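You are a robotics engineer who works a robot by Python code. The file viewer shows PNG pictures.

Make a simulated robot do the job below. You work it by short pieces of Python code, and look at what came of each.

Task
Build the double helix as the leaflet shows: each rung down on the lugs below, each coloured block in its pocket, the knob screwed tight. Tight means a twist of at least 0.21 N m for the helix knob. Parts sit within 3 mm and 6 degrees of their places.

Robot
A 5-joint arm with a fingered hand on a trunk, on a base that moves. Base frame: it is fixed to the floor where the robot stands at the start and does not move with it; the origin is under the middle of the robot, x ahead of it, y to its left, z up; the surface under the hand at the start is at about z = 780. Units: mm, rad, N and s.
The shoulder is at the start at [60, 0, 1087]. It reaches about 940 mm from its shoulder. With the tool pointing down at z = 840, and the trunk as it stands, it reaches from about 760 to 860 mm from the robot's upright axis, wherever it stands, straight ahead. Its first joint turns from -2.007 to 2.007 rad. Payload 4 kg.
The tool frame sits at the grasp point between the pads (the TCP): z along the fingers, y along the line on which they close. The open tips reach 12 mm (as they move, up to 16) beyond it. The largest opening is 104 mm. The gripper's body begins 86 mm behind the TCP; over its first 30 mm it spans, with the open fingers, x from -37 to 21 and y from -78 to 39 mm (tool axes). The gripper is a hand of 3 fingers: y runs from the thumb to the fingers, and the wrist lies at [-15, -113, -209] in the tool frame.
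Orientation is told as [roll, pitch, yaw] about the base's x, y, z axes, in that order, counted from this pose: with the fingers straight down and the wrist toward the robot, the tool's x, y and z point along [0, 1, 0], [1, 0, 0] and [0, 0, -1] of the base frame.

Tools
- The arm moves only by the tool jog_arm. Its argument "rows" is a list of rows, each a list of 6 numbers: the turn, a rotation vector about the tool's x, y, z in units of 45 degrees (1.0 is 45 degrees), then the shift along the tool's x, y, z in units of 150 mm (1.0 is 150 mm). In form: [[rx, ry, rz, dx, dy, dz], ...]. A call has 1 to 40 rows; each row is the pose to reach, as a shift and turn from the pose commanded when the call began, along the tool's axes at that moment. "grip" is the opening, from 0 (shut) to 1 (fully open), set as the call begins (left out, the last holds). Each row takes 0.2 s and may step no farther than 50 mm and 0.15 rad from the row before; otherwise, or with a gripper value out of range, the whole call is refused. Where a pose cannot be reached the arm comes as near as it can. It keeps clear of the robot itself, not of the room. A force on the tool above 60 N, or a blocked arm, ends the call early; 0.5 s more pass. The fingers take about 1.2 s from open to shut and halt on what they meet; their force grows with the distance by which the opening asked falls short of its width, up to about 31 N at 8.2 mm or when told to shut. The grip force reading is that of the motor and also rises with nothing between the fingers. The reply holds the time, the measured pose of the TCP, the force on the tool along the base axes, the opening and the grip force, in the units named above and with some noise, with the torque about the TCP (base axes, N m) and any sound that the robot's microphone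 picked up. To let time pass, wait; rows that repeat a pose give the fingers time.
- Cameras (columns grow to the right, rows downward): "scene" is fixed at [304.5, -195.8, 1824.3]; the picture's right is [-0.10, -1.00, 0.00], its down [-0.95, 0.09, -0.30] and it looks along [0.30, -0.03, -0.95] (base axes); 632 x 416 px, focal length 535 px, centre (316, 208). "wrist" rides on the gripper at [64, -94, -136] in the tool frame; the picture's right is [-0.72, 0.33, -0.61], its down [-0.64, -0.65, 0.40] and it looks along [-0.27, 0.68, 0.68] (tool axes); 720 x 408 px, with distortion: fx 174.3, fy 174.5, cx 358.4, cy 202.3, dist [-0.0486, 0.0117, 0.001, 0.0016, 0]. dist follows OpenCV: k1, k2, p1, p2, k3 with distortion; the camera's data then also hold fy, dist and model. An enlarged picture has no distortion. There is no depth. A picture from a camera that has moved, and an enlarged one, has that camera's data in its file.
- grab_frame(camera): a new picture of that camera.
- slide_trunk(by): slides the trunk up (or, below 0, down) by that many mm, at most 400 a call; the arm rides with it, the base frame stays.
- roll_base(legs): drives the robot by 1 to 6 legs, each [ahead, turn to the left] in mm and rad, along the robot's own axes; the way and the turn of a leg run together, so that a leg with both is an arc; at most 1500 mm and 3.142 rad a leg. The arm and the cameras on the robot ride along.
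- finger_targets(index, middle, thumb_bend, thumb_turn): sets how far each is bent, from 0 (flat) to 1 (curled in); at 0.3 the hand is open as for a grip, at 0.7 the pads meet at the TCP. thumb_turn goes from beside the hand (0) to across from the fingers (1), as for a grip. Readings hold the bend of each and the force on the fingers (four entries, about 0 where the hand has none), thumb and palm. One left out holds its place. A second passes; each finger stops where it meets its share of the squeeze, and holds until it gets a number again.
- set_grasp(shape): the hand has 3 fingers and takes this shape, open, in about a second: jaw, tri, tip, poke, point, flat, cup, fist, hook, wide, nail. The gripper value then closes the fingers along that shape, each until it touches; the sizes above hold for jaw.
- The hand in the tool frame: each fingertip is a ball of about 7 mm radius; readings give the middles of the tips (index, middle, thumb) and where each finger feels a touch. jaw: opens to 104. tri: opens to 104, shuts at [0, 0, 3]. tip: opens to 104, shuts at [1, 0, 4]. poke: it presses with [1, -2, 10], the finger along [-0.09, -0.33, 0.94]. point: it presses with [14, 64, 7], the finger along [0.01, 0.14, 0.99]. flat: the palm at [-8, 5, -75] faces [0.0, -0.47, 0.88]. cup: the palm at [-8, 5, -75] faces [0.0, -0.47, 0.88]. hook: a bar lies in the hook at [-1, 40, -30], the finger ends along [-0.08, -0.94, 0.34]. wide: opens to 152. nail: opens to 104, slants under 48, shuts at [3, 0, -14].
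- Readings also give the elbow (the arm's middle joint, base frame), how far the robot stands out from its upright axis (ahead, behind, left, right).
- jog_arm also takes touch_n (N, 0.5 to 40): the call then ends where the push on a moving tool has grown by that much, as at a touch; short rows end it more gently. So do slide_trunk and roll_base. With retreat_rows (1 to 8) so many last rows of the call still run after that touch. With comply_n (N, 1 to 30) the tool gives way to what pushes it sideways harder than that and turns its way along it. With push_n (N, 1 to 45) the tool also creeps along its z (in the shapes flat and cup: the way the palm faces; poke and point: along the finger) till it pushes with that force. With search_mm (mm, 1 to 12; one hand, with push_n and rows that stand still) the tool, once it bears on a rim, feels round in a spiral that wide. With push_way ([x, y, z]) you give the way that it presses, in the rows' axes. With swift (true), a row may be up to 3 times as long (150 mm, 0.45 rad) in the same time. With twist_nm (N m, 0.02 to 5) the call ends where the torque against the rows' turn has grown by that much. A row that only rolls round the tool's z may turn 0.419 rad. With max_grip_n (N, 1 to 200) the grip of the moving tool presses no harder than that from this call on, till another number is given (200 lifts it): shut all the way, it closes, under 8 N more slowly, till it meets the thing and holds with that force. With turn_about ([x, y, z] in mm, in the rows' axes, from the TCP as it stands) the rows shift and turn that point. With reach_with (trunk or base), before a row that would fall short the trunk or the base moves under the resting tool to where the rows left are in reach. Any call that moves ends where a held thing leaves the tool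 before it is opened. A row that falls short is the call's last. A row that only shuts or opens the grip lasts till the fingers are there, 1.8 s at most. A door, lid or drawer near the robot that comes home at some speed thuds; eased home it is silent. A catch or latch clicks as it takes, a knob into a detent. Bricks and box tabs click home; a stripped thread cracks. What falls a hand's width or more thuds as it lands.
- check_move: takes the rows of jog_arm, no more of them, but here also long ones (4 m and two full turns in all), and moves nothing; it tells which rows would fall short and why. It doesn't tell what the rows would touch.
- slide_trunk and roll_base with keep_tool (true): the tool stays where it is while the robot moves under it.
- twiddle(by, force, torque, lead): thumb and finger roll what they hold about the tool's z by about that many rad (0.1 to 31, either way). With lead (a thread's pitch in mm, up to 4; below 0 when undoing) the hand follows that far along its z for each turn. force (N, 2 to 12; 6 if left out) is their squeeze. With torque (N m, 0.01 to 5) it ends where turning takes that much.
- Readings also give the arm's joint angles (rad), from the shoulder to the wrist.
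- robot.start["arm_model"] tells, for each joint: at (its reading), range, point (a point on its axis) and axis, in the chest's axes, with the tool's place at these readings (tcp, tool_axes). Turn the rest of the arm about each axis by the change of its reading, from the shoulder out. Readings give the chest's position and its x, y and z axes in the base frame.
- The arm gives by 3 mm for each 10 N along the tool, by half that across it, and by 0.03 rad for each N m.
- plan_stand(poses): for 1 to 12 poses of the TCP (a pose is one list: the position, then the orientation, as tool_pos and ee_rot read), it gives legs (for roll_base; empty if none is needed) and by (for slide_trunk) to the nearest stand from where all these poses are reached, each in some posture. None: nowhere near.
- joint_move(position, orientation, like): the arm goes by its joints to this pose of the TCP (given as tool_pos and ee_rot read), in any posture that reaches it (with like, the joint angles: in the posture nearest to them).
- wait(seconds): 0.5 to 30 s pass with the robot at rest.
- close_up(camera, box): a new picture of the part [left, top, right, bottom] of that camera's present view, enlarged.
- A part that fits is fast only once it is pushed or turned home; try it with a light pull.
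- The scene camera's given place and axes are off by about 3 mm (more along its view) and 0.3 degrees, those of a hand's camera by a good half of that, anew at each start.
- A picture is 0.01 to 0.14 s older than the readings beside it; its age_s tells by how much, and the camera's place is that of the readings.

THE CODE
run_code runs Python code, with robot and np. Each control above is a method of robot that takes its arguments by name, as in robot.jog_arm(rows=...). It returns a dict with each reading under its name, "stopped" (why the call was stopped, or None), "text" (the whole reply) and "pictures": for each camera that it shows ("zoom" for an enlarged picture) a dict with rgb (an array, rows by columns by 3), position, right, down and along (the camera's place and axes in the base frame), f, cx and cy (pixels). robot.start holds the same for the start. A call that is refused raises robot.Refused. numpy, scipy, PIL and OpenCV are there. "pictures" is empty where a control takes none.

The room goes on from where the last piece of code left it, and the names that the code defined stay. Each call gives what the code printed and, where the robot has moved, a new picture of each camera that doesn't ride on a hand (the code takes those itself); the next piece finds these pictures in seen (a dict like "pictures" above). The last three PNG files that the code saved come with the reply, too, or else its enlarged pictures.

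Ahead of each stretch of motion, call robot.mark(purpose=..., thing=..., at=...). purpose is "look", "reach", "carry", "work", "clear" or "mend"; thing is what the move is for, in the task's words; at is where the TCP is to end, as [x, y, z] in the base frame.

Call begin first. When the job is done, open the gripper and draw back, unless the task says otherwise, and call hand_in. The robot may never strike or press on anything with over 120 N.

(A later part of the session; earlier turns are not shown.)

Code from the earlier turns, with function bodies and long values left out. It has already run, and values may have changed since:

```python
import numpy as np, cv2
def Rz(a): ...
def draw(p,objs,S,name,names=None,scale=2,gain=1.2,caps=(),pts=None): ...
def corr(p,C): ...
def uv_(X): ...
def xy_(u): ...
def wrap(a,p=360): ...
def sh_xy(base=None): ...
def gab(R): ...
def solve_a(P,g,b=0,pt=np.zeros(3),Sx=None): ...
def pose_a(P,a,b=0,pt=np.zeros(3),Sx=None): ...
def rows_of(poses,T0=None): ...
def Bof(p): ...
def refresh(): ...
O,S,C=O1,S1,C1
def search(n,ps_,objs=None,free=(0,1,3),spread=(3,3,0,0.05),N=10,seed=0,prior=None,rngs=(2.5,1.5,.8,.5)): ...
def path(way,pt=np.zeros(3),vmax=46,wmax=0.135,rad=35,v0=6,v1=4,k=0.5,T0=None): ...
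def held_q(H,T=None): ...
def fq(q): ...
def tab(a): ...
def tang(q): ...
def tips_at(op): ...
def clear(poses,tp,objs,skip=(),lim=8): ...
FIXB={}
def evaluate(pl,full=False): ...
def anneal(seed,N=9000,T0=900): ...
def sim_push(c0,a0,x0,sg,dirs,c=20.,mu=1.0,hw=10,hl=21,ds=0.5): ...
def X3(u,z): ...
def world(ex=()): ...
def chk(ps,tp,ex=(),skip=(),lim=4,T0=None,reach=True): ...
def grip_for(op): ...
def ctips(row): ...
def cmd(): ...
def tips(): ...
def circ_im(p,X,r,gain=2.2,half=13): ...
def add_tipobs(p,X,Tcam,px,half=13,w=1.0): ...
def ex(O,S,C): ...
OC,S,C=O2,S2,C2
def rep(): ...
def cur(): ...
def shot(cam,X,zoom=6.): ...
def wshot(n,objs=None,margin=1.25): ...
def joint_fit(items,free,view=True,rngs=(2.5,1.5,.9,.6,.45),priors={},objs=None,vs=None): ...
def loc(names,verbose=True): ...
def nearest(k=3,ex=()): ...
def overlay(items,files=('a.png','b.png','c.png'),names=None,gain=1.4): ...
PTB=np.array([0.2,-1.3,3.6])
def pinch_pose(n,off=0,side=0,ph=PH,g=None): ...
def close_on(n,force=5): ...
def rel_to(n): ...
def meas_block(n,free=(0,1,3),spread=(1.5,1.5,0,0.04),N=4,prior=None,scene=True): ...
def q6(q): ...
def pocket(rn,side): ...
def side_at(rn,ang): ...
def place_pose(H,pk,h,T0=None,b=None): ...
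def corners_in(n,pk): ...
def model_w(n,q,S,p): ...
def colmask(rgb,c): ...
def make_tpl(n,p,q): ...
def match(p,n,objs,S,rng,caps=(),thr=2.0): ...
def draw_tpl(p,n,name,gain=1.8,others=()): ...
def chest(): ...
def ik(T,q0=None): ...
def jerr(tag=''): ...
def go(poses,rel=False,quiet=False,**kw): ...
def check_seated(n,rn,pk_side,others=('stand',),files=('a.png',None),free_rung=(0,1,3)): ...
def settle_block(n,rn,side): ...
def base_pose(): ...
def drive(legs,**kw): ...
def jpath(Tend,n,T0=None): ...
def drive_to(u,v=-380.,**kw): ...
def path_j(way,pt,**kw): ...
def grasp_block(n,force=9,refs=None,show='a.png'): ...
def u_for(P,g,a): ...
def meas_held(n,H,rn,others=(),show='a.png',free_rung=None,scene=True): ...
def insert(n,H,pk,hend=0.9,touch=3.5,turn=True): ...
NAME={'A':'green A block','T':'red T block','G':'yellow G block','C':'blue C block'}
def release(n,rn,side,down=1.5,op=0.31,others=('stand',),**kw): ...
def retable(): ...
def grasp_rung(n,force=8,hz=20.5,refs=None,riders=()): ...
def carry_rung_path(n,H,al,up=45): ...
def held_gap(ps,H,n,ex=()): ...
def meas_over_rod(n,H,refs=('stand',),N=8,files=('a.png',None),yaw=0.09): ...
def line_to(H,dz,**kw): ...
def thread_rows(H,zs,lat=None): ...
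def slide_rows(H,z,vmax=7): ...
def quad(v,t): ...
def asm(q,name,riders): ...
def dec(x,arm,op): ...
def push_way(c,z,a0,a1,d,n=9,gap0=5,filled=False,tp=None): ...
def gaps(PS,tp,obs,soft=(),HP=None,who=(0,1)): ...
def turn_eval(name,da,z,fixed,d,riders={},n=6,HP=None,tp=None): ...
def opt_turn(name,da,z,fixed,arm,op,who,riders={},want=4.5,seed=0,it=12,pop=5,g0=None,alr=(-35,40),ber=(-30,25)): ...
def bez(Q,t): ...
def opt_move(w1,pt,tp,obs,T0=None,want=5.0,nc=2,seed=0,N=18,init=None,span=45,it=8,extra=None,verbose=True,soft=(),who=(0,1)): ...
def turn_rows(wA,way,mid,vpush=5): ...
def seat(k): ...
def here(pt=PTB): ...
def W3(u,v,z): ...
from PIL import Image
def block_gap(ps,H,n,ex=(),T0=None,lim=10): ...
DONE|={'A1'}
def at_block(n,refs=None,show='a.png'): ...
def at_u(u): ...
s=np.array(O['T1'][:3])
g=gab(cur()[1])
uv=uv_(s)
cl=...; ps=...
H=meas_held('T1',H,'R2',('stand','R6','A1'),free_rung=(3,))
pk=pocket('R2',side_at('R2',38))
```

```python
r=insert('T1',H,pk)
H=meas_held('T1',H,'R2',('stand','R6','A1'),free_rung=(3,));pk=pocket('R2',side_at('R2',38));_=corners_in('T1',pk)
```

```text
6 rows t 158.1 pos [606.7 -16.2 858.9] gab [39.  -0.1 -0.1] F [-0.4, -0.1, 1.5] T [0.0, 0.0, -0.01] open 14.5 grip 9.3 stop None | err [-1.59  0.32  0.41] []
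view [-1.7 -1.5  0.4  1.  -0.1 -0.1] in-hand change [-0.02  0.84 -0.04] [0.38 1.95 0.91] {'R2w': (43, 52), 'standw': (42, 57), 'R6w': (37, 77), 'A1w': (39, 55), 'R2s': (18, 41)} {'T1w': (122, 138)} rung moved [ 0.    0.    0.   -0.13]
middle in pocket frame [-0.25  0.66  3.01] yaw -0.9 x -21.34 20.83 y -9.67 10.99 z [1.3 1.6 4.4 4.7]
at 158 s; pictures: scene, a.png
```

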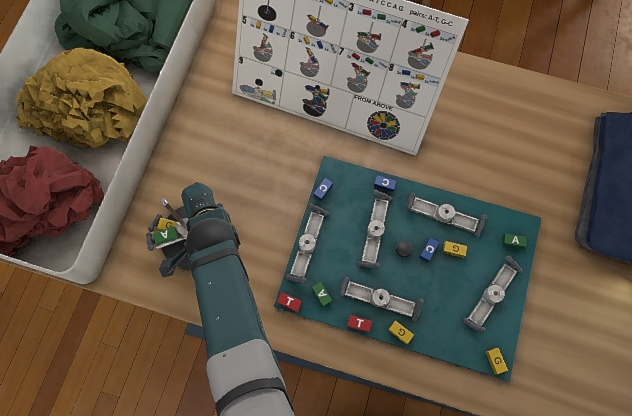

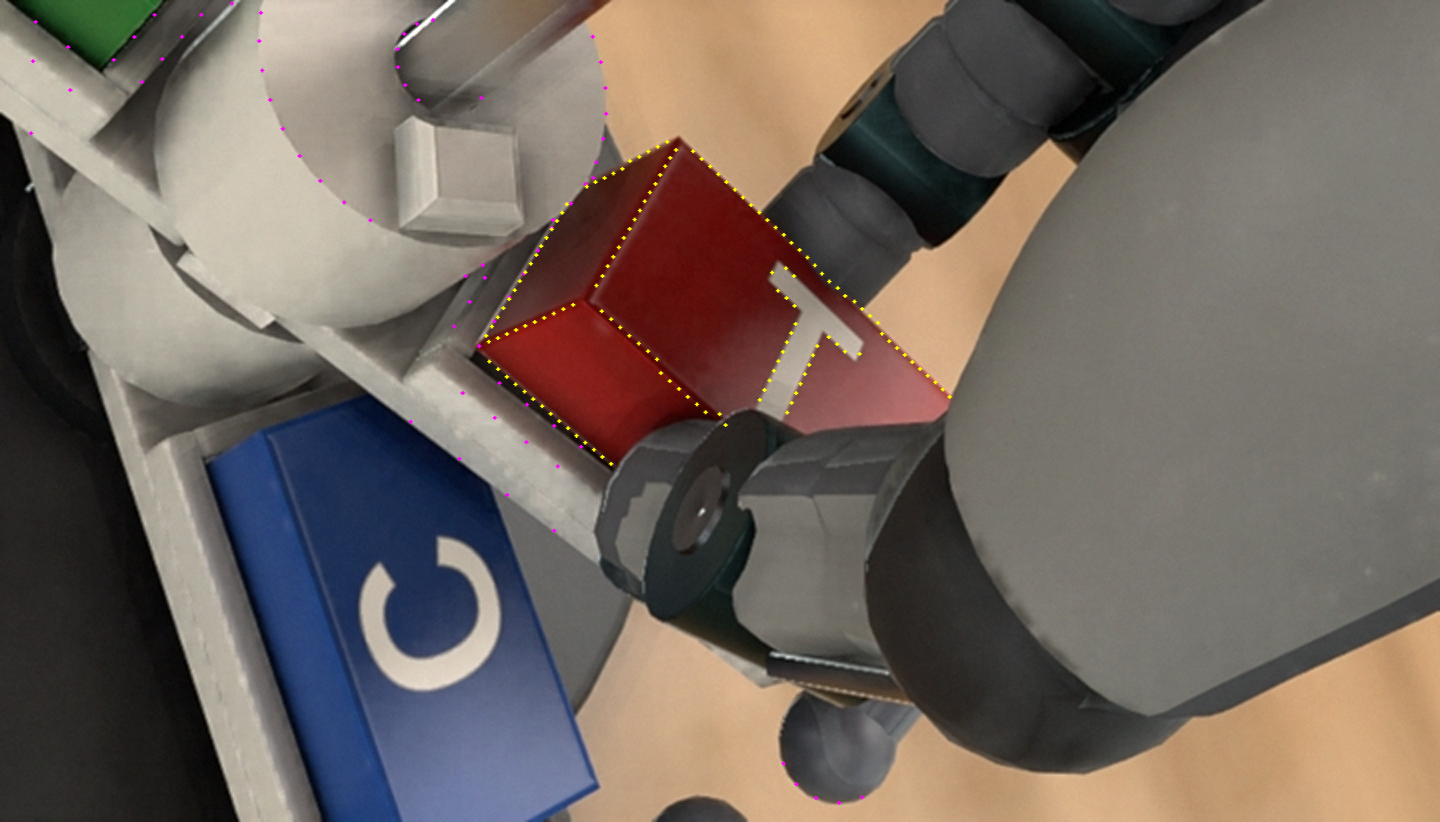

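```python
def ease(n,H,pk,dx,dy,dz,touch=3.5):
    T=cur();d=Rz(pk[3])@[dx,dy,0]
    return go([(T[0]+d*0.7,T[1]),(T[0]+d+[0,0,dz*0.5],T[1]),(T[0]+d+[0,0,dz],T[1])],rel=True,touch_n=touch)
r=ease('T1',H,pk,0.45,-0.75,-1.3)
H=meas_held('T1',H,'R2',('stand','R6','A1'),free_rung=(3,));pk=pocket('R2',side_at('R2',38));_=corners_in('T1',pk)
```

```text
3 rows t 159.0 pos [606.7 -17.5 857.4] gab [39.  -0.1 -0.1] F [0.8, 0.2, 0.3] T [0.01, 0.01, 0.01] open 14.4 grip 9.3 stop None | err [ 0.49 -0.91  0.13] []
view [-0.9 -1.2  1.3 -0.2  0.6 -0.7] in-hand change [-0.38 -0.05  0.31] [ 0.14 -1.74  0.06] {'R2w': (53, 61), 'standw': (37, 57), 'R6w': (35, 76), 'A1w': (42, 57), 'R2s': (25, 38)} {'T1w': (112, 134)} rung moved [ 0.    0.    0.   -0.04]
middle in pocket frame [0.97 0.22 1.03] yaw -0.9 x -20.16 22.09 y -10.11 10.56 z [-0.1  0.3  1.7  2.1]
at 159 s; pictures: scene, a.png
```

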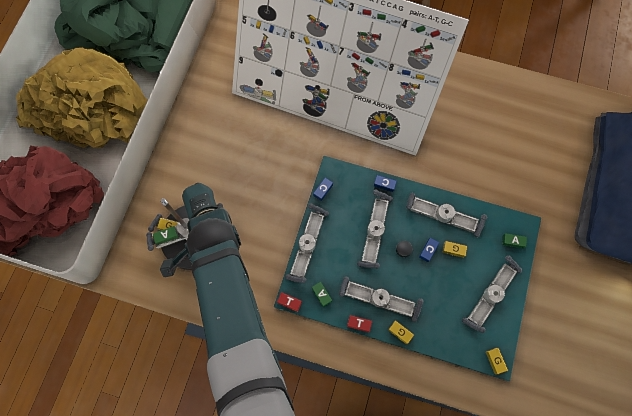

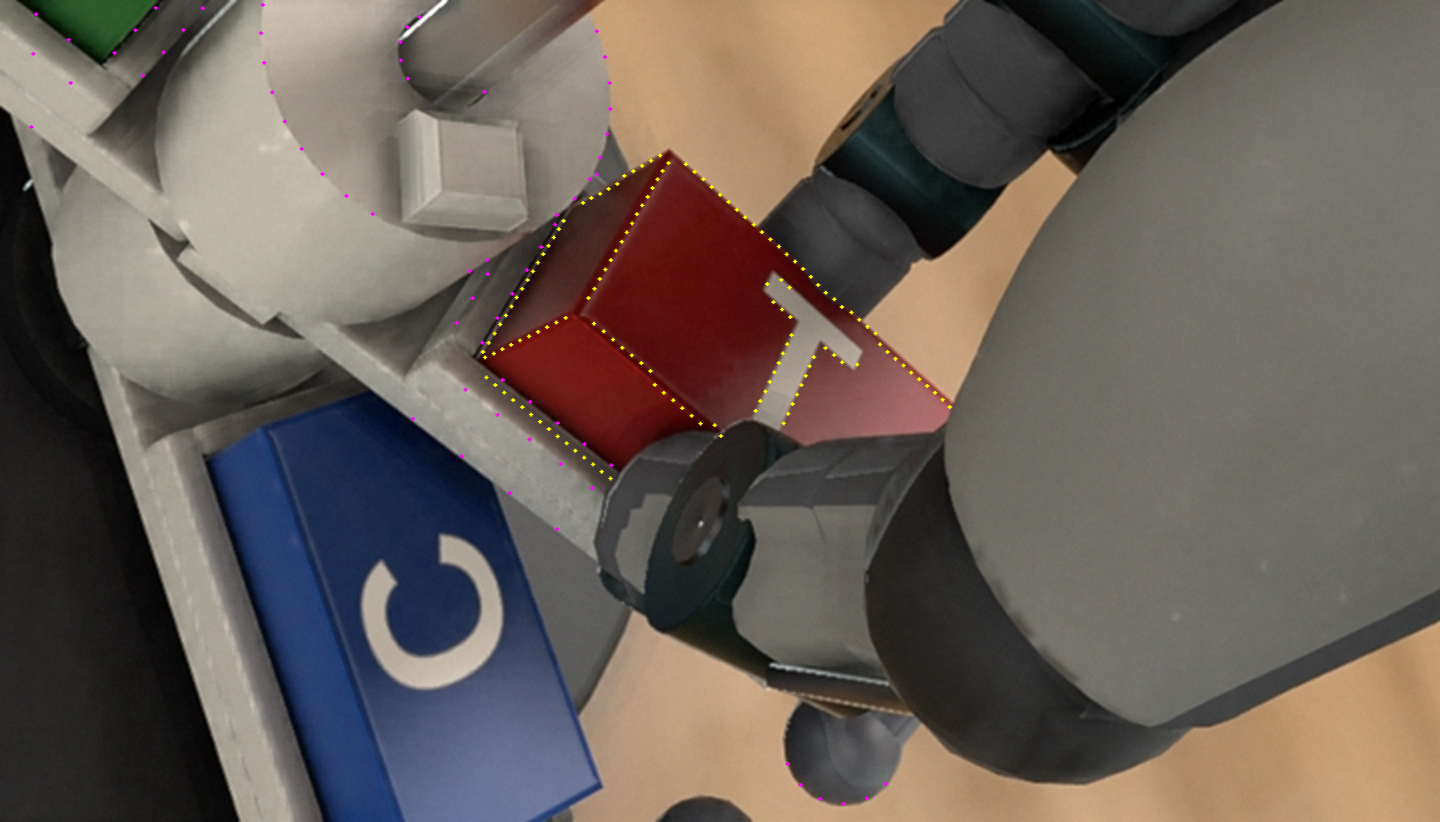

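```python
release('T1','R2',side_at('R2',38),down=0.0,op=0.3,others=('stand','R6','A1'),files=('a.png',None))
settle_block('T1','R2',side_at('R2',38));DONE|={'T1'};FIXB[(2,0)]='T1'
```

```text
3 rows t 160.4 pos [606.8 -17.6 857.7] gab [39.  -0.1 -0.1] F [0.0, 0.2, 0.0] T [0.01, -0.02, -0.01] open 31.7 grip 0.1 stop None | err [ 0.18 -0.72  0.63] ['mean force: [0.04, 0.08, -0.04]']
R2 moved [-0.21 -0.18  0.   -0.15] angle 38.1 {'R2w': (55, 66), 'standw': (38, 57), 'R6w': (32, 71), 'A1w': (51, 57), 'R2s': (28, 40)} {'T1w': (34, 35)}
middle in pocket frame [ 0.42 -0.01 -0.15] yaw -0.2 x -20.61 21.45 y -10.07 10.04 z [-0.5  0.3 -0.6  0.2]
at 160 s; pictures: scene, a.png
```

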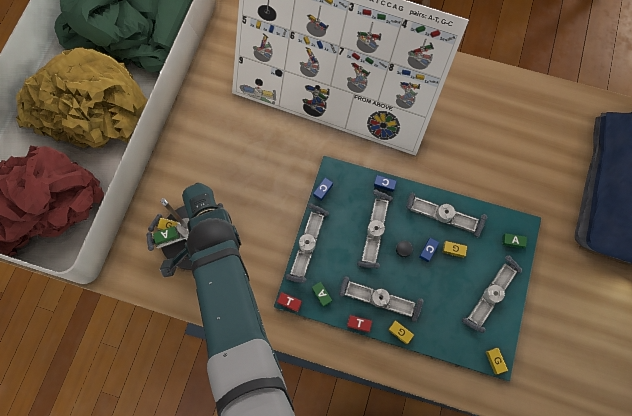

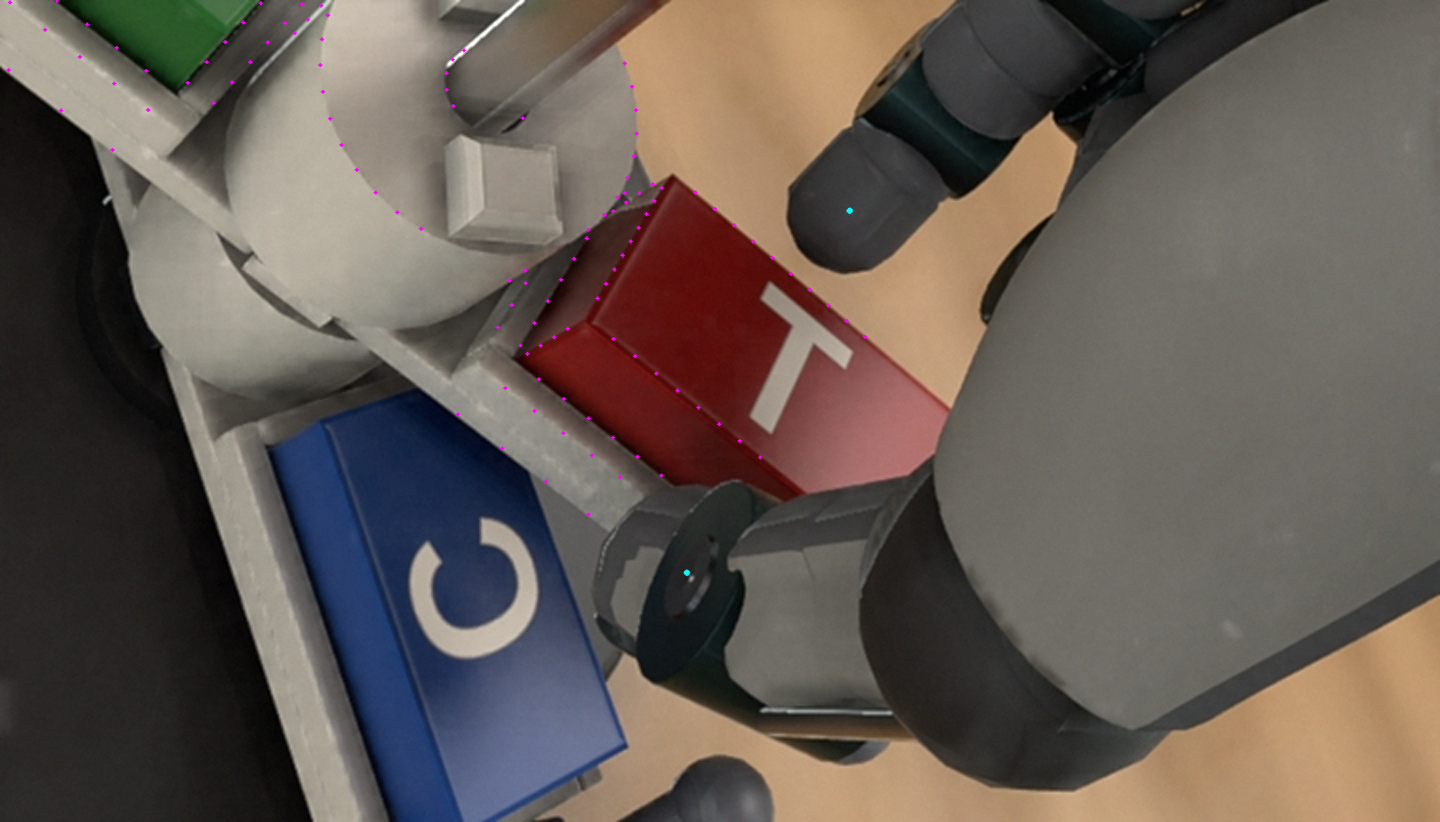

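```python
z=shot('scene',O['R7'][:3],5);q,e=search('R7',[z],N=3,spread=(1,1,0,.02));print(fq(q-O['R7']),e);O['R7']=q
c0=uv_(O['R7'][:3]);a0=tang(O['R7'])%180;print(c0,a0)
def follow(c0,a0,F,sg,c,mu,hw=13.4):
    """part pose along a given fingertip path F (table frame)"""
    p=np.array(c0,float);a=np.radians(a0);R2=lambda t:np.array([[np.cos(t),-np.sin(t)],[np.sin(t),np.cos(t)]]);out=[]
    sy=np.sign((R2(-a)@(F[0]-p))[1])
    for f,f2 in zip(F[:-1],F[1:]):
        lo=R2(-a)@(f-p);vp=R2(-a)@(f2-f)
        if abs(lo[1])<=hw+7.05:
            r=np.array([lo[0],sy*hw]);rp=np.array([-r[1],r[0]]);M=np.eye(2)+np.outer(rp,rp)/c**2;Fo=np.linalg.solve(M,vp);fn=-sy*Fo[1]
            if -sy*vp[1]>0:
                if fn<=0 or abs(Fo[0])>mu*fn: Fo=np.array([np.sign(Fo[0])*mu,-sy]);Fo=Fo*vp[1]/(M@Fo)[1]
                p=p+R2(a)@Fo;a+=rp@Fo/c**2
        out.append((p.copy(),np.degrees(a),(R2(-a)@(f2-p))[0]))
    return out
for x0,dl in((56,0),(56,8),(58,14)):
    sim=sim_push(c0,a0,x0,-1,lambda t,s:None if a0+t<-8 else a0+t-90-dl,c=48,mu=0.9,hw=13.4,hl=66)
    F=np.array([s_[0] for s_ in sim]);print(x0,dl,'len',len(F)*0.5,'tip',F[0],F[-1],'end',sim[-1][1],round(sim[-1][2]),round(sim[-1][3]))
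    for c_,mu in((38,.9),(58,.9),(48,.5),(48,1.3)):
        o=follow(c0,a0,F,-1,c_,mu)[-1];print('    ',c_,mu,o[0],round(o[1]),round(o[2]))
Image.fromarray(shot('scene',W3(300,200,790),2.6)['rgb']).save('a.png')
```

```text
[-0.01 -0.02  0.   -0.  ] (222, 251, 0.005)
[340.11 218.36] 69.84305054849
56 0 len 136.5 tip [340.45 277.89] [405.2  170.14] end [355.9  156.81] -8 47
     38 0.9 [356.11 172.19] -27 45
     58 0.9 [359.68 143.44] 8 49
     48 0.5 [355.9  156.81] -8 47
     48 1.3 [355.9  156.81] -8 47
56 8 len 143.0 tip [340.45 277.89] [391.85 156.6 ] end [342.56 143.24] -8 47
     38 0.9 [343.13 160.53] -29 44
     58 0.9 [346.9  128.65] 9 49
     48 0.5 [344.22 143.25] -8 45
     48 1.3 [342.56 143.24] -8 47
58 14 len 150.0 tip [341.14 279.77] [381.63 147.59] end [330.38 134.41] -8 49
     38 0.9 [332.51 153.41] -31 45
     58 0.9 [337.7  119.35] 10 48
     48 0.5 [340.99 133.71] -9 38
     48 1.3 [330.38 134.41] -8 49
at 160 s; pictures: a.png
```

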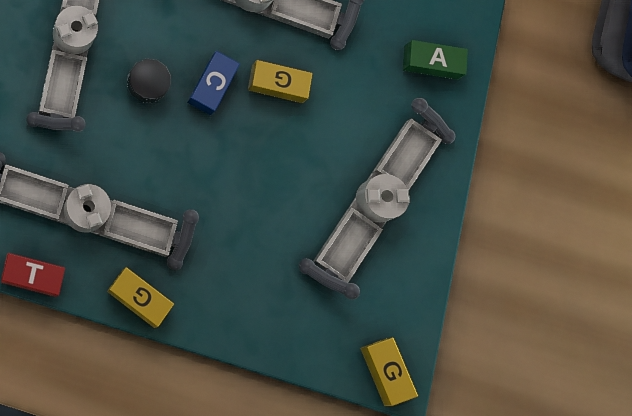

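```python
c7=np.array(O['R7'][:3]);Pm=c7+[0,0,10.2];mid=np.array([0.2,-0.8,3.6])
def delta(op): return np.degrees(np.arcsin(20.4/((op+15.5)/2)))
for a_ in(-20,-15,-10,0,10,20,25,30,35): print(a_,round(gab(pose_a(Pm,a_,0,mid)[1])[0],1),end=' | ')
print();print([(op,round(delta(op),1)) for op in(90,80,70,50,42,38)])
for th in(5,0,-5,-10):
    out=[]
    for sg in(-1,1):
        X=c7+Rz(tab(th))@[41.5*sg,0,17];out.append(round(solve_a(X,th,0,PTB),1))
    print('theta',th,'left/right pocket alpha',out)
def r7_at(th): return np.r_[c7,O['R7'][3]+np.radians(th-a0)]
for op,a_ in((80,-15),(60,-12),(40,-8),(40,5),(40,20),(40,30),(40,35)):
    T_=pose_a(Pm,a_,0,mid);th=min(a0,gab(T_[1])[0]+90-delta(op));ob=world(('R7',));ob['R7']=r7_at(th)
    print(op,a_,'theta %.0f'%th,gaps([T_],tips_at(op),ob,soft=('R7',)),clear([T_],tips_at(op),ob,lim=6))
```

```text
-20 17.0 | -15 11.0 | -10 4.5 | 0 -9.5 | 10 -23.5 | 20 -35.6 | 25 -40.7 | 30 -45.2 | 35 -49.1 | 
[(90, np.float64(22.8)), (80, np.float64(25.3)), (70, np.float64(28.5)), (50, np.float64(38.5)), (42, np.float64(45.2)), (38, np.float64(49.7))]
theta 5 left/right pocket alpha [-7.5, -13.2]
theta 0 left/right pocket alpha [-3.9, -9.5]
theta -5 left/right pocket alpha [-0.4, -5.9]
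theta -10 left/right pocket alpha [3.1, -2.4]
80 -15 theta 70 [(4.23, 'md2/R7')] {('th3', 'R7'): (3.8, 0), ('ix3', 'R7'): (4.6, 0), ('md2', 'R7'): (2.7, 0)}
60 -12 theta 64 [(4.18, 'md2/R7')] {('th3', 'R7'): (-0.4, 0), ('ix3', 'R7'): (0.1, 0), ('md2', 'R7'): (2.7, 0)}
40 -8 theta 44 [(4.1, 'md2/R7')] {('th3', 'R7'): (-0.4, 0), ('ix3', 'R7'): (0.1, 0), ('md2', 'R7'): (2.6, 0)}
40 5 theta 26 [(3.31, 'md2/R7')] {('th3', 'R7'): (-0.3, 0), ('ix3', 'R7'): (0.2, 0), ('md2', 'R7'): (1.8, 0)}
40 20 theta 7 [(3.01, 'md2/R7')] {('th3', 'R7'): (-0.2, 0), ('ix3', 'R7'): (0.3, 0), ('md3', 'R7'): (3.5, 0), ('md2', 'R7'): (1.5, 0)}
40 30 theta -3 [(4.46, 'md2/R7')] {('th3', 'R7'): (-0.2, 0), ('ix3', 'R7'): (0.4, 0), ('md3', 'R7'): (4.1, 0), ('md2', 'R7'): (3.0, 0), ('md1', 'R7'): (5.7, 0)}
40 35 theta -6 [(5.07, 'md1/R7')] {('th3', 'R7'): (-0.2, 0), ('ix3', 'R7'): (0.4, 0), ('md3', 'R7'): (5.3, 0), ('md2', 'R7'): (4.3, 0), ('md1', 'R7'): (3.6, 0)}
at 160 s; pictures: none, as the robot has not moved
```

```python
Pm=c7+[0,0,11.8];h=here();g0=gab(cur()[1])
ps=path([(W3(h[0]+3,h[1]+2,h[2]+48),g0[1],0),(W3(250,215,900),-12,0),(Pm+[0,0,65],-15,0),(Pm,-15,0)],pt=mid,rad=[28,100,45],v0=6,v1=3.5,k=0.42)
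cl=chk(ps,tips_at(80),lim=7);cl2=chk(ps[:4],tips_at(31),lim=7)
if min(v[0] for v in cl.values())>3:
    robot.mark(purpose='reach',thing='rung 3',at=list(map(float,ps[-1][0])))
    r=go(ps,grip=0.77)
    loc(['G2','R4','R5','C3'])
    qw=shot('wrist',O['R7'][:3]+[0,0,15],3.0);qs=shot('scene',O['R7'][:3],4.8)
    q0=O['R7'].copy();O['R7'],e=search('R7',[qw,qs],N=3,spread=(1.5,1.5,0,0.03));print(fq(O['R7']-q0),e,rel_to('R7'))
    T=cur();draw(corr(qw,C),O,S,'a.png',names=['R7'],caps=qw['caps'],pts=T[0]+tips()@T[1].T,gain=1.4)
    Image.fromarray(shot('scene',O['R2'][:3],6)['rgb']).save('b.png')
```

```text
21 rows; every row is in reach ; gaps {('th3', 'R7'): (4.1, 96), ('ix3', 'R7'): (4.8, 96), ('md2', 'R7'): (4.2, 96)}
4 rows; every row is in reach ; gaps {('th3', 'T1'): (6.3, 0)}
21 rows t 164.9 pos [ 420.6 -542.4  804. ] gab [ 10.8 -14.9   0. ] F [0.1, 0.8, -0.1] T [0.0, -0.04, 0.0] open 79.4 grip 0.1 stop None | err [ 0.73  1.92 -0.53] []
view [-0.7  -0.64 -0.16 -0.69 -0.56  0.18] tool shift [-0.63 -0.65  0.3 ] {'G2w': (70, 70), 'R4w': (132, 238), 'R5w': (81, 85), 'C3w': (44, 83)}
[-0.16  0.13  0.   -0.09] (150, 202, 0.083) [-0.19  0.88 11.78]
at 165 s; pictures: scene, a.png, b.png
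```

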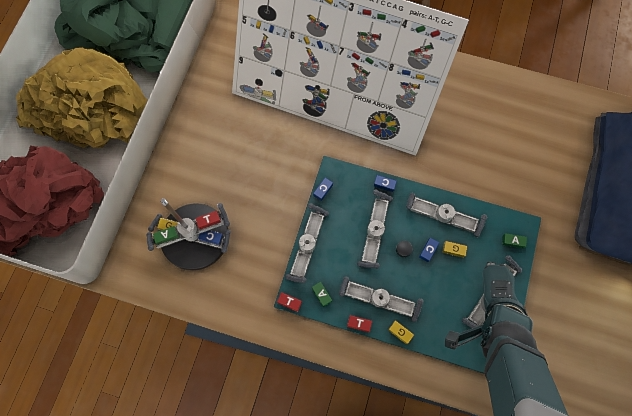

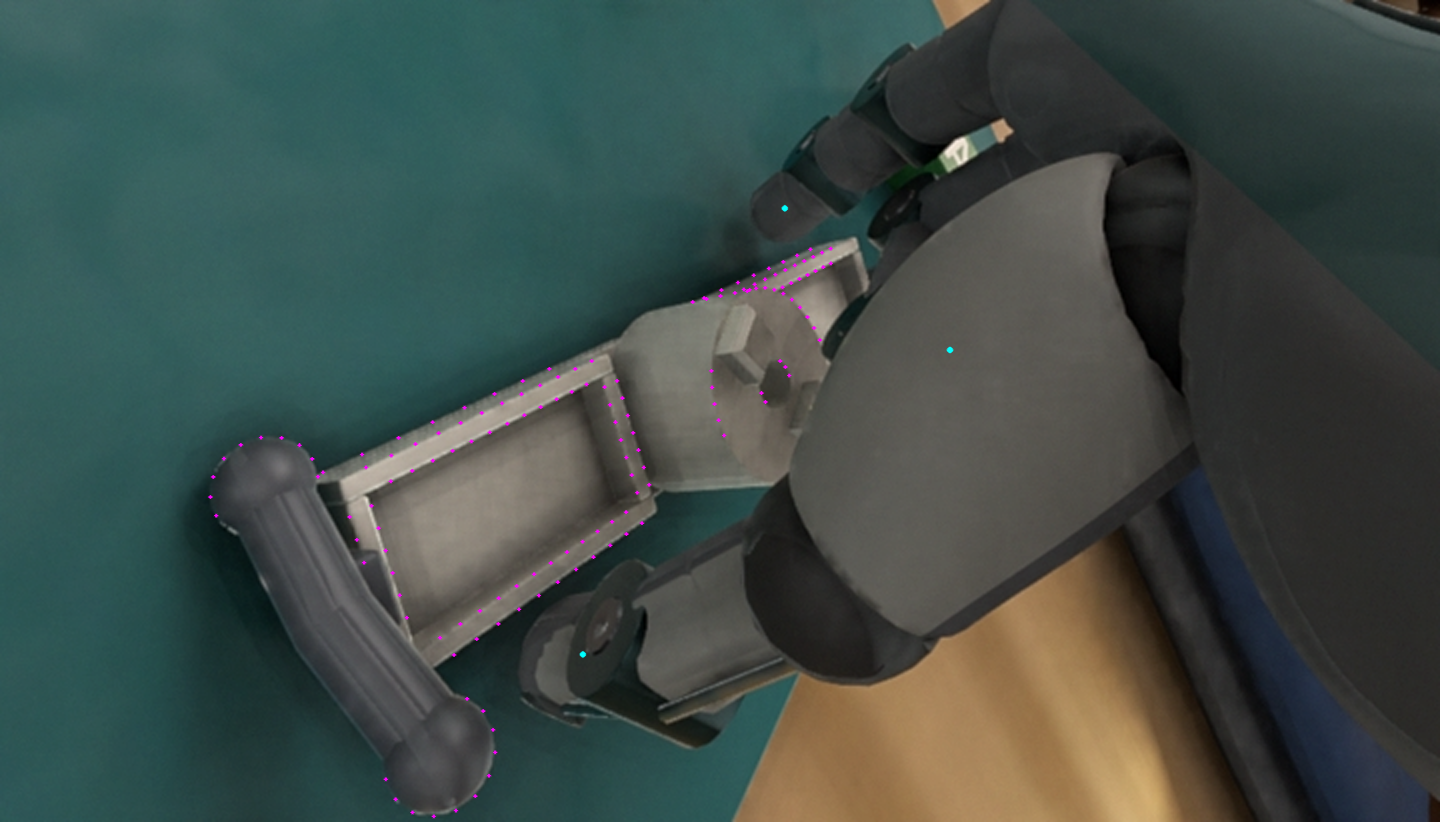

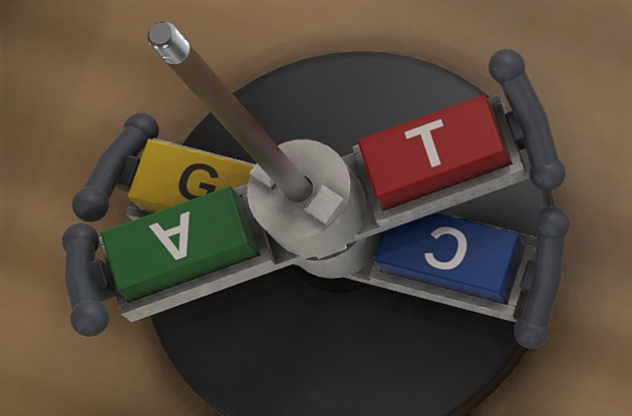

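```python
c7=np.array(O['R7'][:3]);Pm=c7+[0,0,12.0]
ps=path([(Pm,32,0)],pt=mid,wmax=0.075,v0=18,v1=10,k=0.3);print(len(ps),robot.check_move(rows=rows_of(ps))['text'].split('\n')[0])
robot.mark(purpose='work',thing='rung 3',at=list(map(float,ps[-1][0])))
r=go(ps,grip=0.39,touch_n=6)
def find_rung(n,th,refs,spread=(3,3,0,0.15),N=10):
    refresh();q=np.array(O[n][:4]);q[3]+=np.radians(wrap(th-tang(q),180));O[n]=q;loc(refs)
    qw=shot('wrist',q[:3]+[0,0,15],3.0);qs=shot('scene',q[:3],4.8)
    O[n],e=search(n,[qw,qs],N=N,spread=spread,rngs=(3,2,1.2,.7,.5));print(n,uv_(O[n][:3]),'angle %.1f'%tang(O[n]),e,'pinch',rel_to(n))
    T=cur();draw(corr(qw,C),O,S,'a.png',names=[n],caps=qw['caps'],pts=T[0]+tips()@T[1].T,gain=1.4)
O['R7'][3]-=np.radians(70)
find_rung('R7',gab(cur()[1])[0]+90-47,['G2','R4','R5','C3'])
```

```text
21 every row is in reach
21 rows t 167.8 pos [ 420.5 -543.5  803.8] gab [-21.6   8.5   0.1] F [0.3, 0.2, 0.0] T [0.02, -0.06, 0.01] open 41.6 grip 0.1 stop stopped in row 12: the held thing left the tool; the commanded pose is now the measured one | err [1.81 1.1  0.36] []
view [ 0.83  0.36 -1.78  0.53  0.04 -0.21] tool shift [ 0.31  0.09 -0.3 ] {'G2w': (63, 70), 'R4w': (213, 249), 'R5w': (43, 47), 'C3w': (74, 80)}
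R7 [339.45 218.32] angle 17.0 (198, 261, 0.077) pinch [ 0.13  0.16 11.93]
at 168 s; pictures: scene, a.png
```

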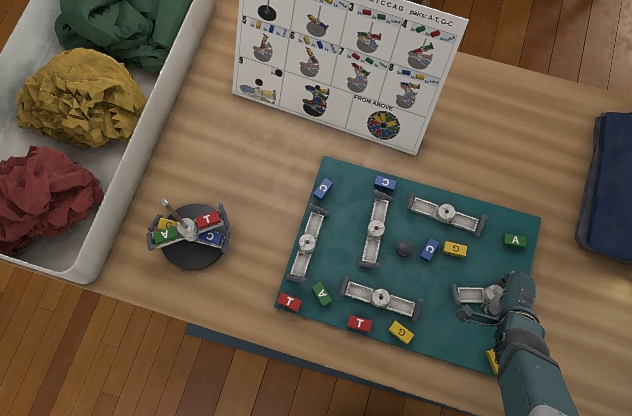

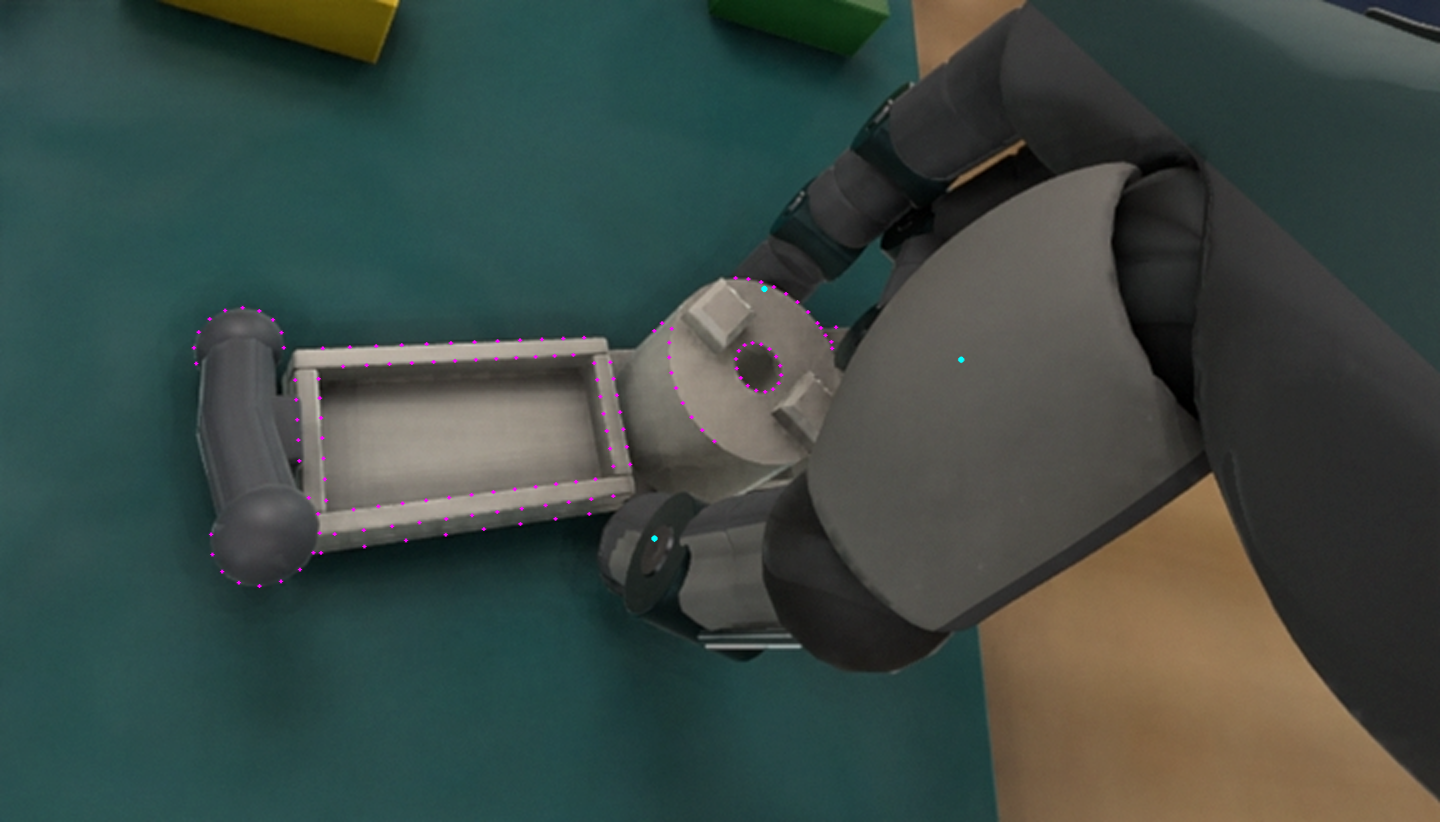

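```python
c7=np.array(O['R7'][:3]);Pm=c7+[0,0,12.0]
ps=path([(Pm,29,0)],pt=mid,wmax=0.075,v0=18,v1=10,k=0.4);print(len(ps))
r=go(ps,touch_n=6)
find_rung('R7',gab(cur()[1])[0]+90-51,['G2','R4','R5','C3'],spread=(2,2,0,0.08),N=6)
```

```text
10
10 rows t 170.1 pos [ 418.5 -545.   803.5] gab [-44.3  29.   -0.1] F [-0.1, -0.2, 0.4] T [0.0, 0.01, -0.01] open 41.8 grip 0.2 stop None | err [ 0.09  0.49 -0.57] []
view [ 0.19 -0.66  0.02  0.07 -0.48  0.31] tool shift [ 0.17 -0.45  0.32] {'G2w': (78, 84), 'R4w': (214, 242), 'R5w': (4, 5), 'C3w': (74, 78)}
R7 [339.26 218.17] angle 0.2 (238, 311, 0.086) pinch [ 0.04  0.09 12.18]
at 170 s; pictures: scene, a.png
```

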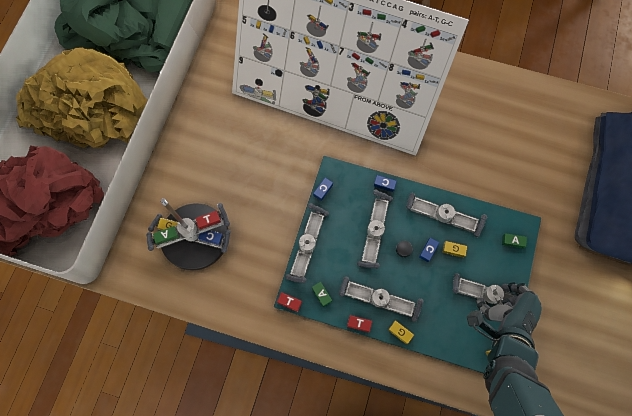

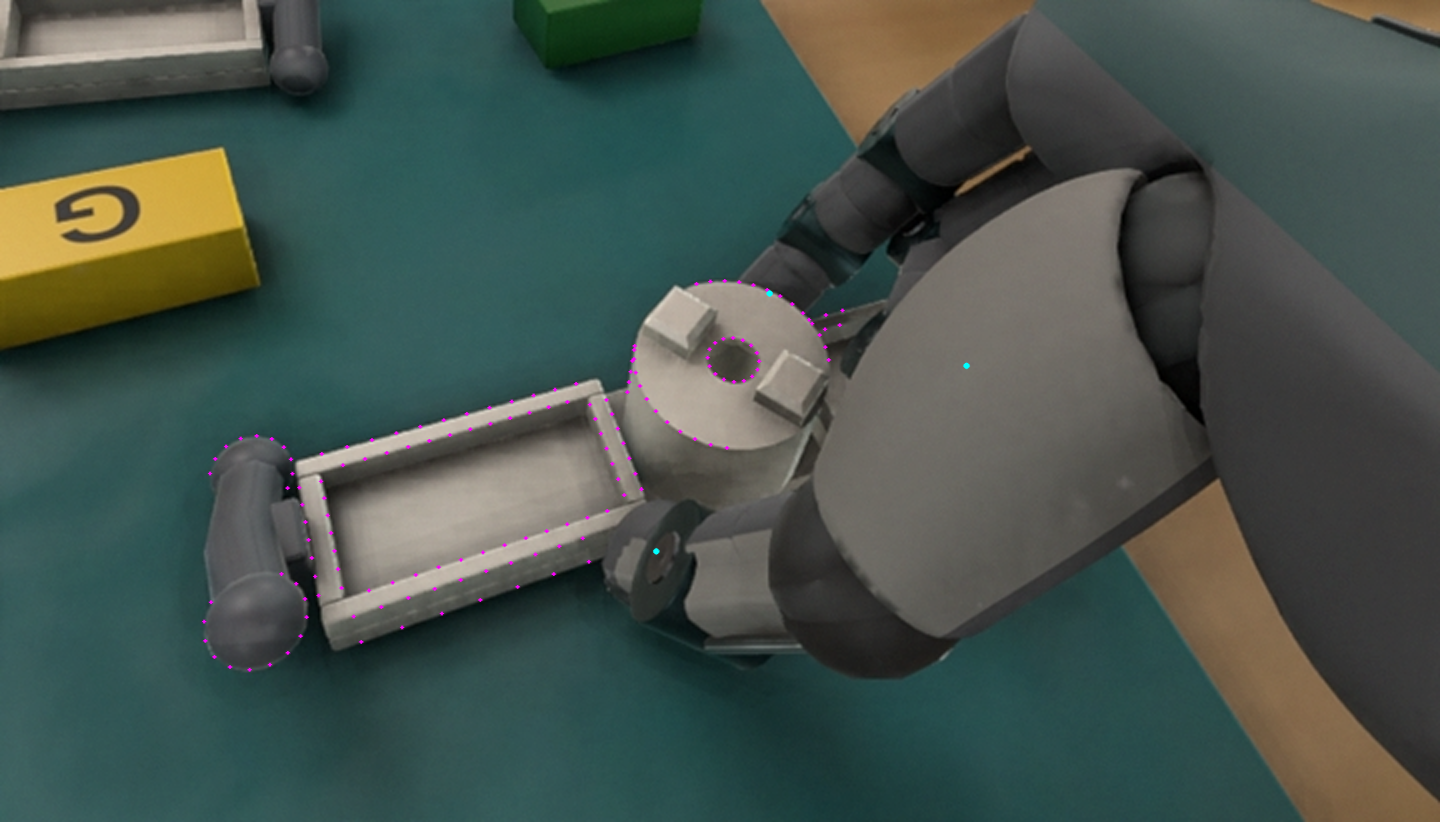

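```python
P,a,g=pinch_pose('A2',g=7);print(a,g);h=here();g0=gab(cur()[1])
ps=path([(W3(h[0],h[1],h[2]+45),g0[1]-5,0),(P+[0,0,62],a,0),(P,a,0)],pt=PTB,rad=[22,40],v0=7,v1=3.5,k=0.45)
cl=chk(ps,tips(),lim=7);cl2=chk(ps[3:],tips_at(31),lim=7,T0=ps[2])
```

```text
-12.208208936766363 7.290027292632317
16 rows; every row is in reach ; gaps {('th3', 'R7'): (4.5, 0), ('ix3', 'R7'): (5.2, 0)}
13 rows;  ; gaps {('th3', 'A2'): (5.3, 21), ('ix3', 'A2'): (6.8, 21)}
at 170 s; pictures: scene
```

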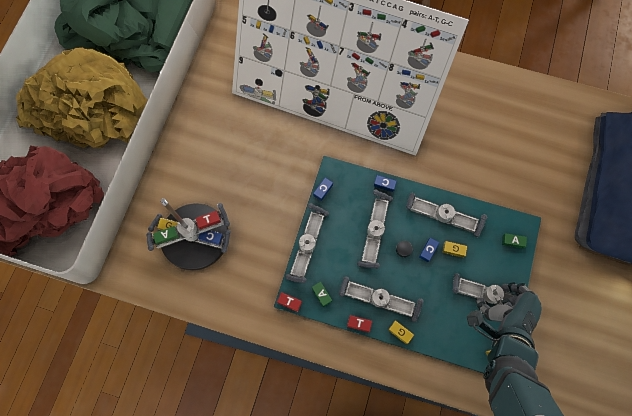

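```python
robot.mark(purpose='reach',thing=NAME['A'],at=list(map(float,ps[-1][0])))
r=go(ps)
d_=at_block('A2',refs=['R4','G2','R7','C3'])
z=shot('scene',O['R7'][:3],5);q,e=search('R7',[z],N=3,spread=(1,1,0,.03));print(fq(q-O['R7']),e)
```

```text
16 rows t 173.7 pos [ 522.5 -605.7  804.9] gab [  7.2 -12.1   0.1] F [0.1, -0.3, -0.4] T [0.0, -0.01, 0.01] open 41.8 grip 0.0 stop None | err [ 0.77 -0.42  0.  ] []
view [ 0.59 -0.47  0.8  -0.21  0.9   0.37] tool shift [-0.06  1.02  0.34] {'R4w': (209, 225), 'G2w': (80, 83), 'R7w': (131, 160), 'C3w': (51, 51)}
A2 moved [ 0.08 -0.16  0.   -0.11] angle 7.2 (61, 89, 0.061)
pinch in block frame [-0.9   0.67 13.11]
[-0.    0.08  0.   -0.18] (97, 117, 0.006)
at 174 s; pictures: scene, a.png
```

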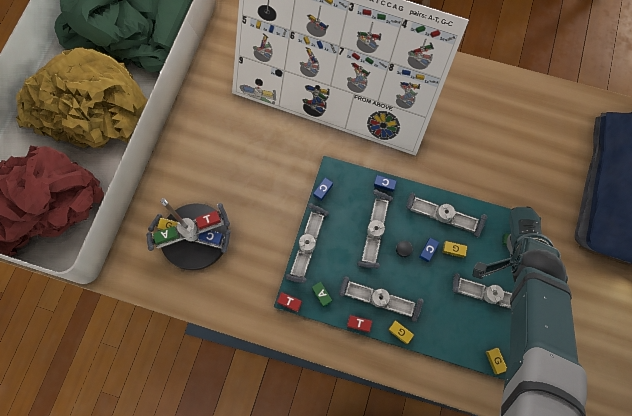

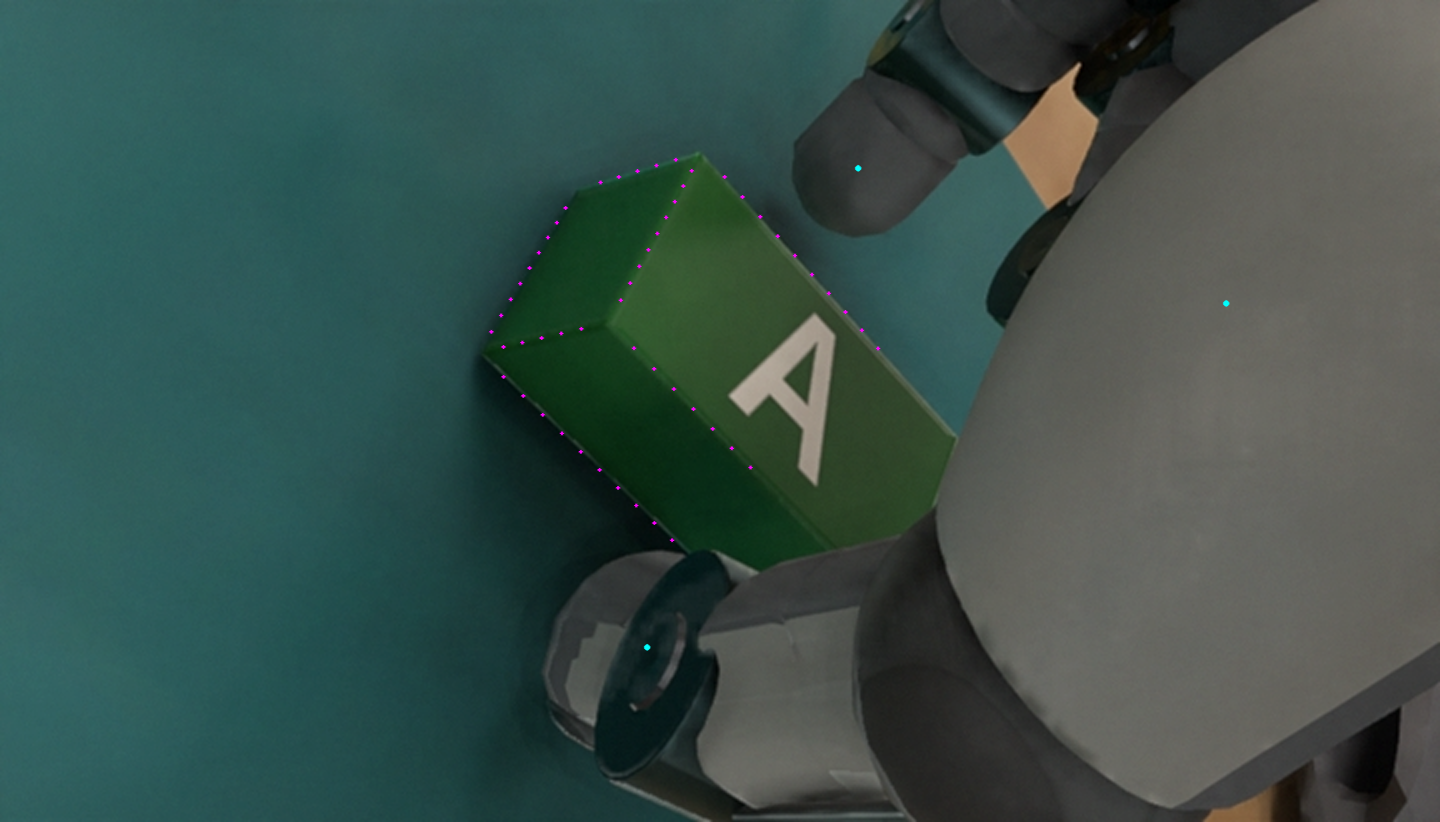

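```python
O['R7']=q
H=grasp_block('A2',force=9,refs=['R4','G2','R7'],show='b.png')
def hop(n,H,pk,up=42,b=0,k=0.42,h=10.6):
    w_,qb,gh=place_pose(H,pk,h,b=b);g=gab(cur()[1]);s=np.array(O[n][:3]);zt=max(s[2],pk[2])+up
    ps=path([(np.r_[s[:2],zt],g[1]+0.15*(w_[1]-g[1]),g[2]),(np.r_[w_[0][:2],zt],w_[1],w_[2]),w_],pt=H[0],rad=[26,20],v0=5,v1=3,k=k)
    cl=chk(ps,tips(),ex=(n,),lim=7);bg=block_gap(ps,H,n);print('alpha %.1f beta %.1f'%w_[1:],'block tilt',fq(qb)[4:],'block gaps',bg)
    return ps,min([v[0] for v in list(cl.values())+list(bg.values())]+[9])
sd=side_at('R7',0);pk=pocket('R7',sd)
ps,m=hop('A2',H,pk)
if m>3 and abs(rel_to('A2')[0])<3:
    robot.mark(purpose='carry',thing=NAME['A'],at=list(map(float,pk[:3]+[0,0,15])))
    r=go(ps)
    H=meas_held('A2',H,'R7',('G2','R4'),free_rung=(3,));pk=pocket('R7',sd);_=corners_in('A2',pk)
```

```text
1 rows t 175.6 pos [ 522.5 -605.7  805.4] gab [  7.2 -12.1  -0.1] F [0.1, 0.2, -1.1] T [-0.01, 0.07, -0.01] open 15.6 grip 9.5 stop None | err [-0.08 -0.95  0.14] ['mean force: [0.06, 0.09, -0.12]']
view [ 0.68 -0.35  0.18 -0.1   0.96  0.46] tool shift [-0.04  1.06  0.41] {'R4w': (212, 225), 'G2w': (74, 83), 'R7w': (156, 169)}
A2 moved [-2.11  0.66  0.    2.12] angle 9.3 (28, 45, 0.057)
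pinch in block frame [-1.02 -2.47 13.11] tilt [ 0.33 -0.17] {'A2w': (16, 20), 'A2s': (22, 23)} template (71, 35) tips [0.73 8.93 4.01] [ -0.19 -21.98   2.83]
12 rows; every row is in reach ; gaps {}
alpha -8.1 beta 0.0 block tilt [ 3.94 -1.95] block gaps {'R7': (5.0, 23)}
12 rows t 178.5 pos [ 408.1 -583.7  821.7] gab [-1.8 -8.2  0.1] F [-0.9, -0.2, 0.0] T [0.03, -0.02, 0.0] open 16.8 grip 8.8 stop None | err [-1.7   0.2  -1.94] []
view [-0.6  0.1 -0.9  1.4 -0.   0.6] in-hand change [-0.32  0.75 -0.42] [ 0.27 -1.47 -1.06] {'R7w': (63, 72), 'G2w': (74, 84), 'R4w': (198, 231), 'R7s': (149, 169)} {'A2w': (56, 68), 'A2s': (21, 27)} rung moved [ 0.    0.    0.   -0.02]
middle in pocket frame [ 0.26  0.32 11.39] yaw 1.1 x -20.89 21.42 y -10.06 10.7 z [10.3 10.4 12.4 12.5]
at 179 s; pictures: scene, b.png, a.png
```

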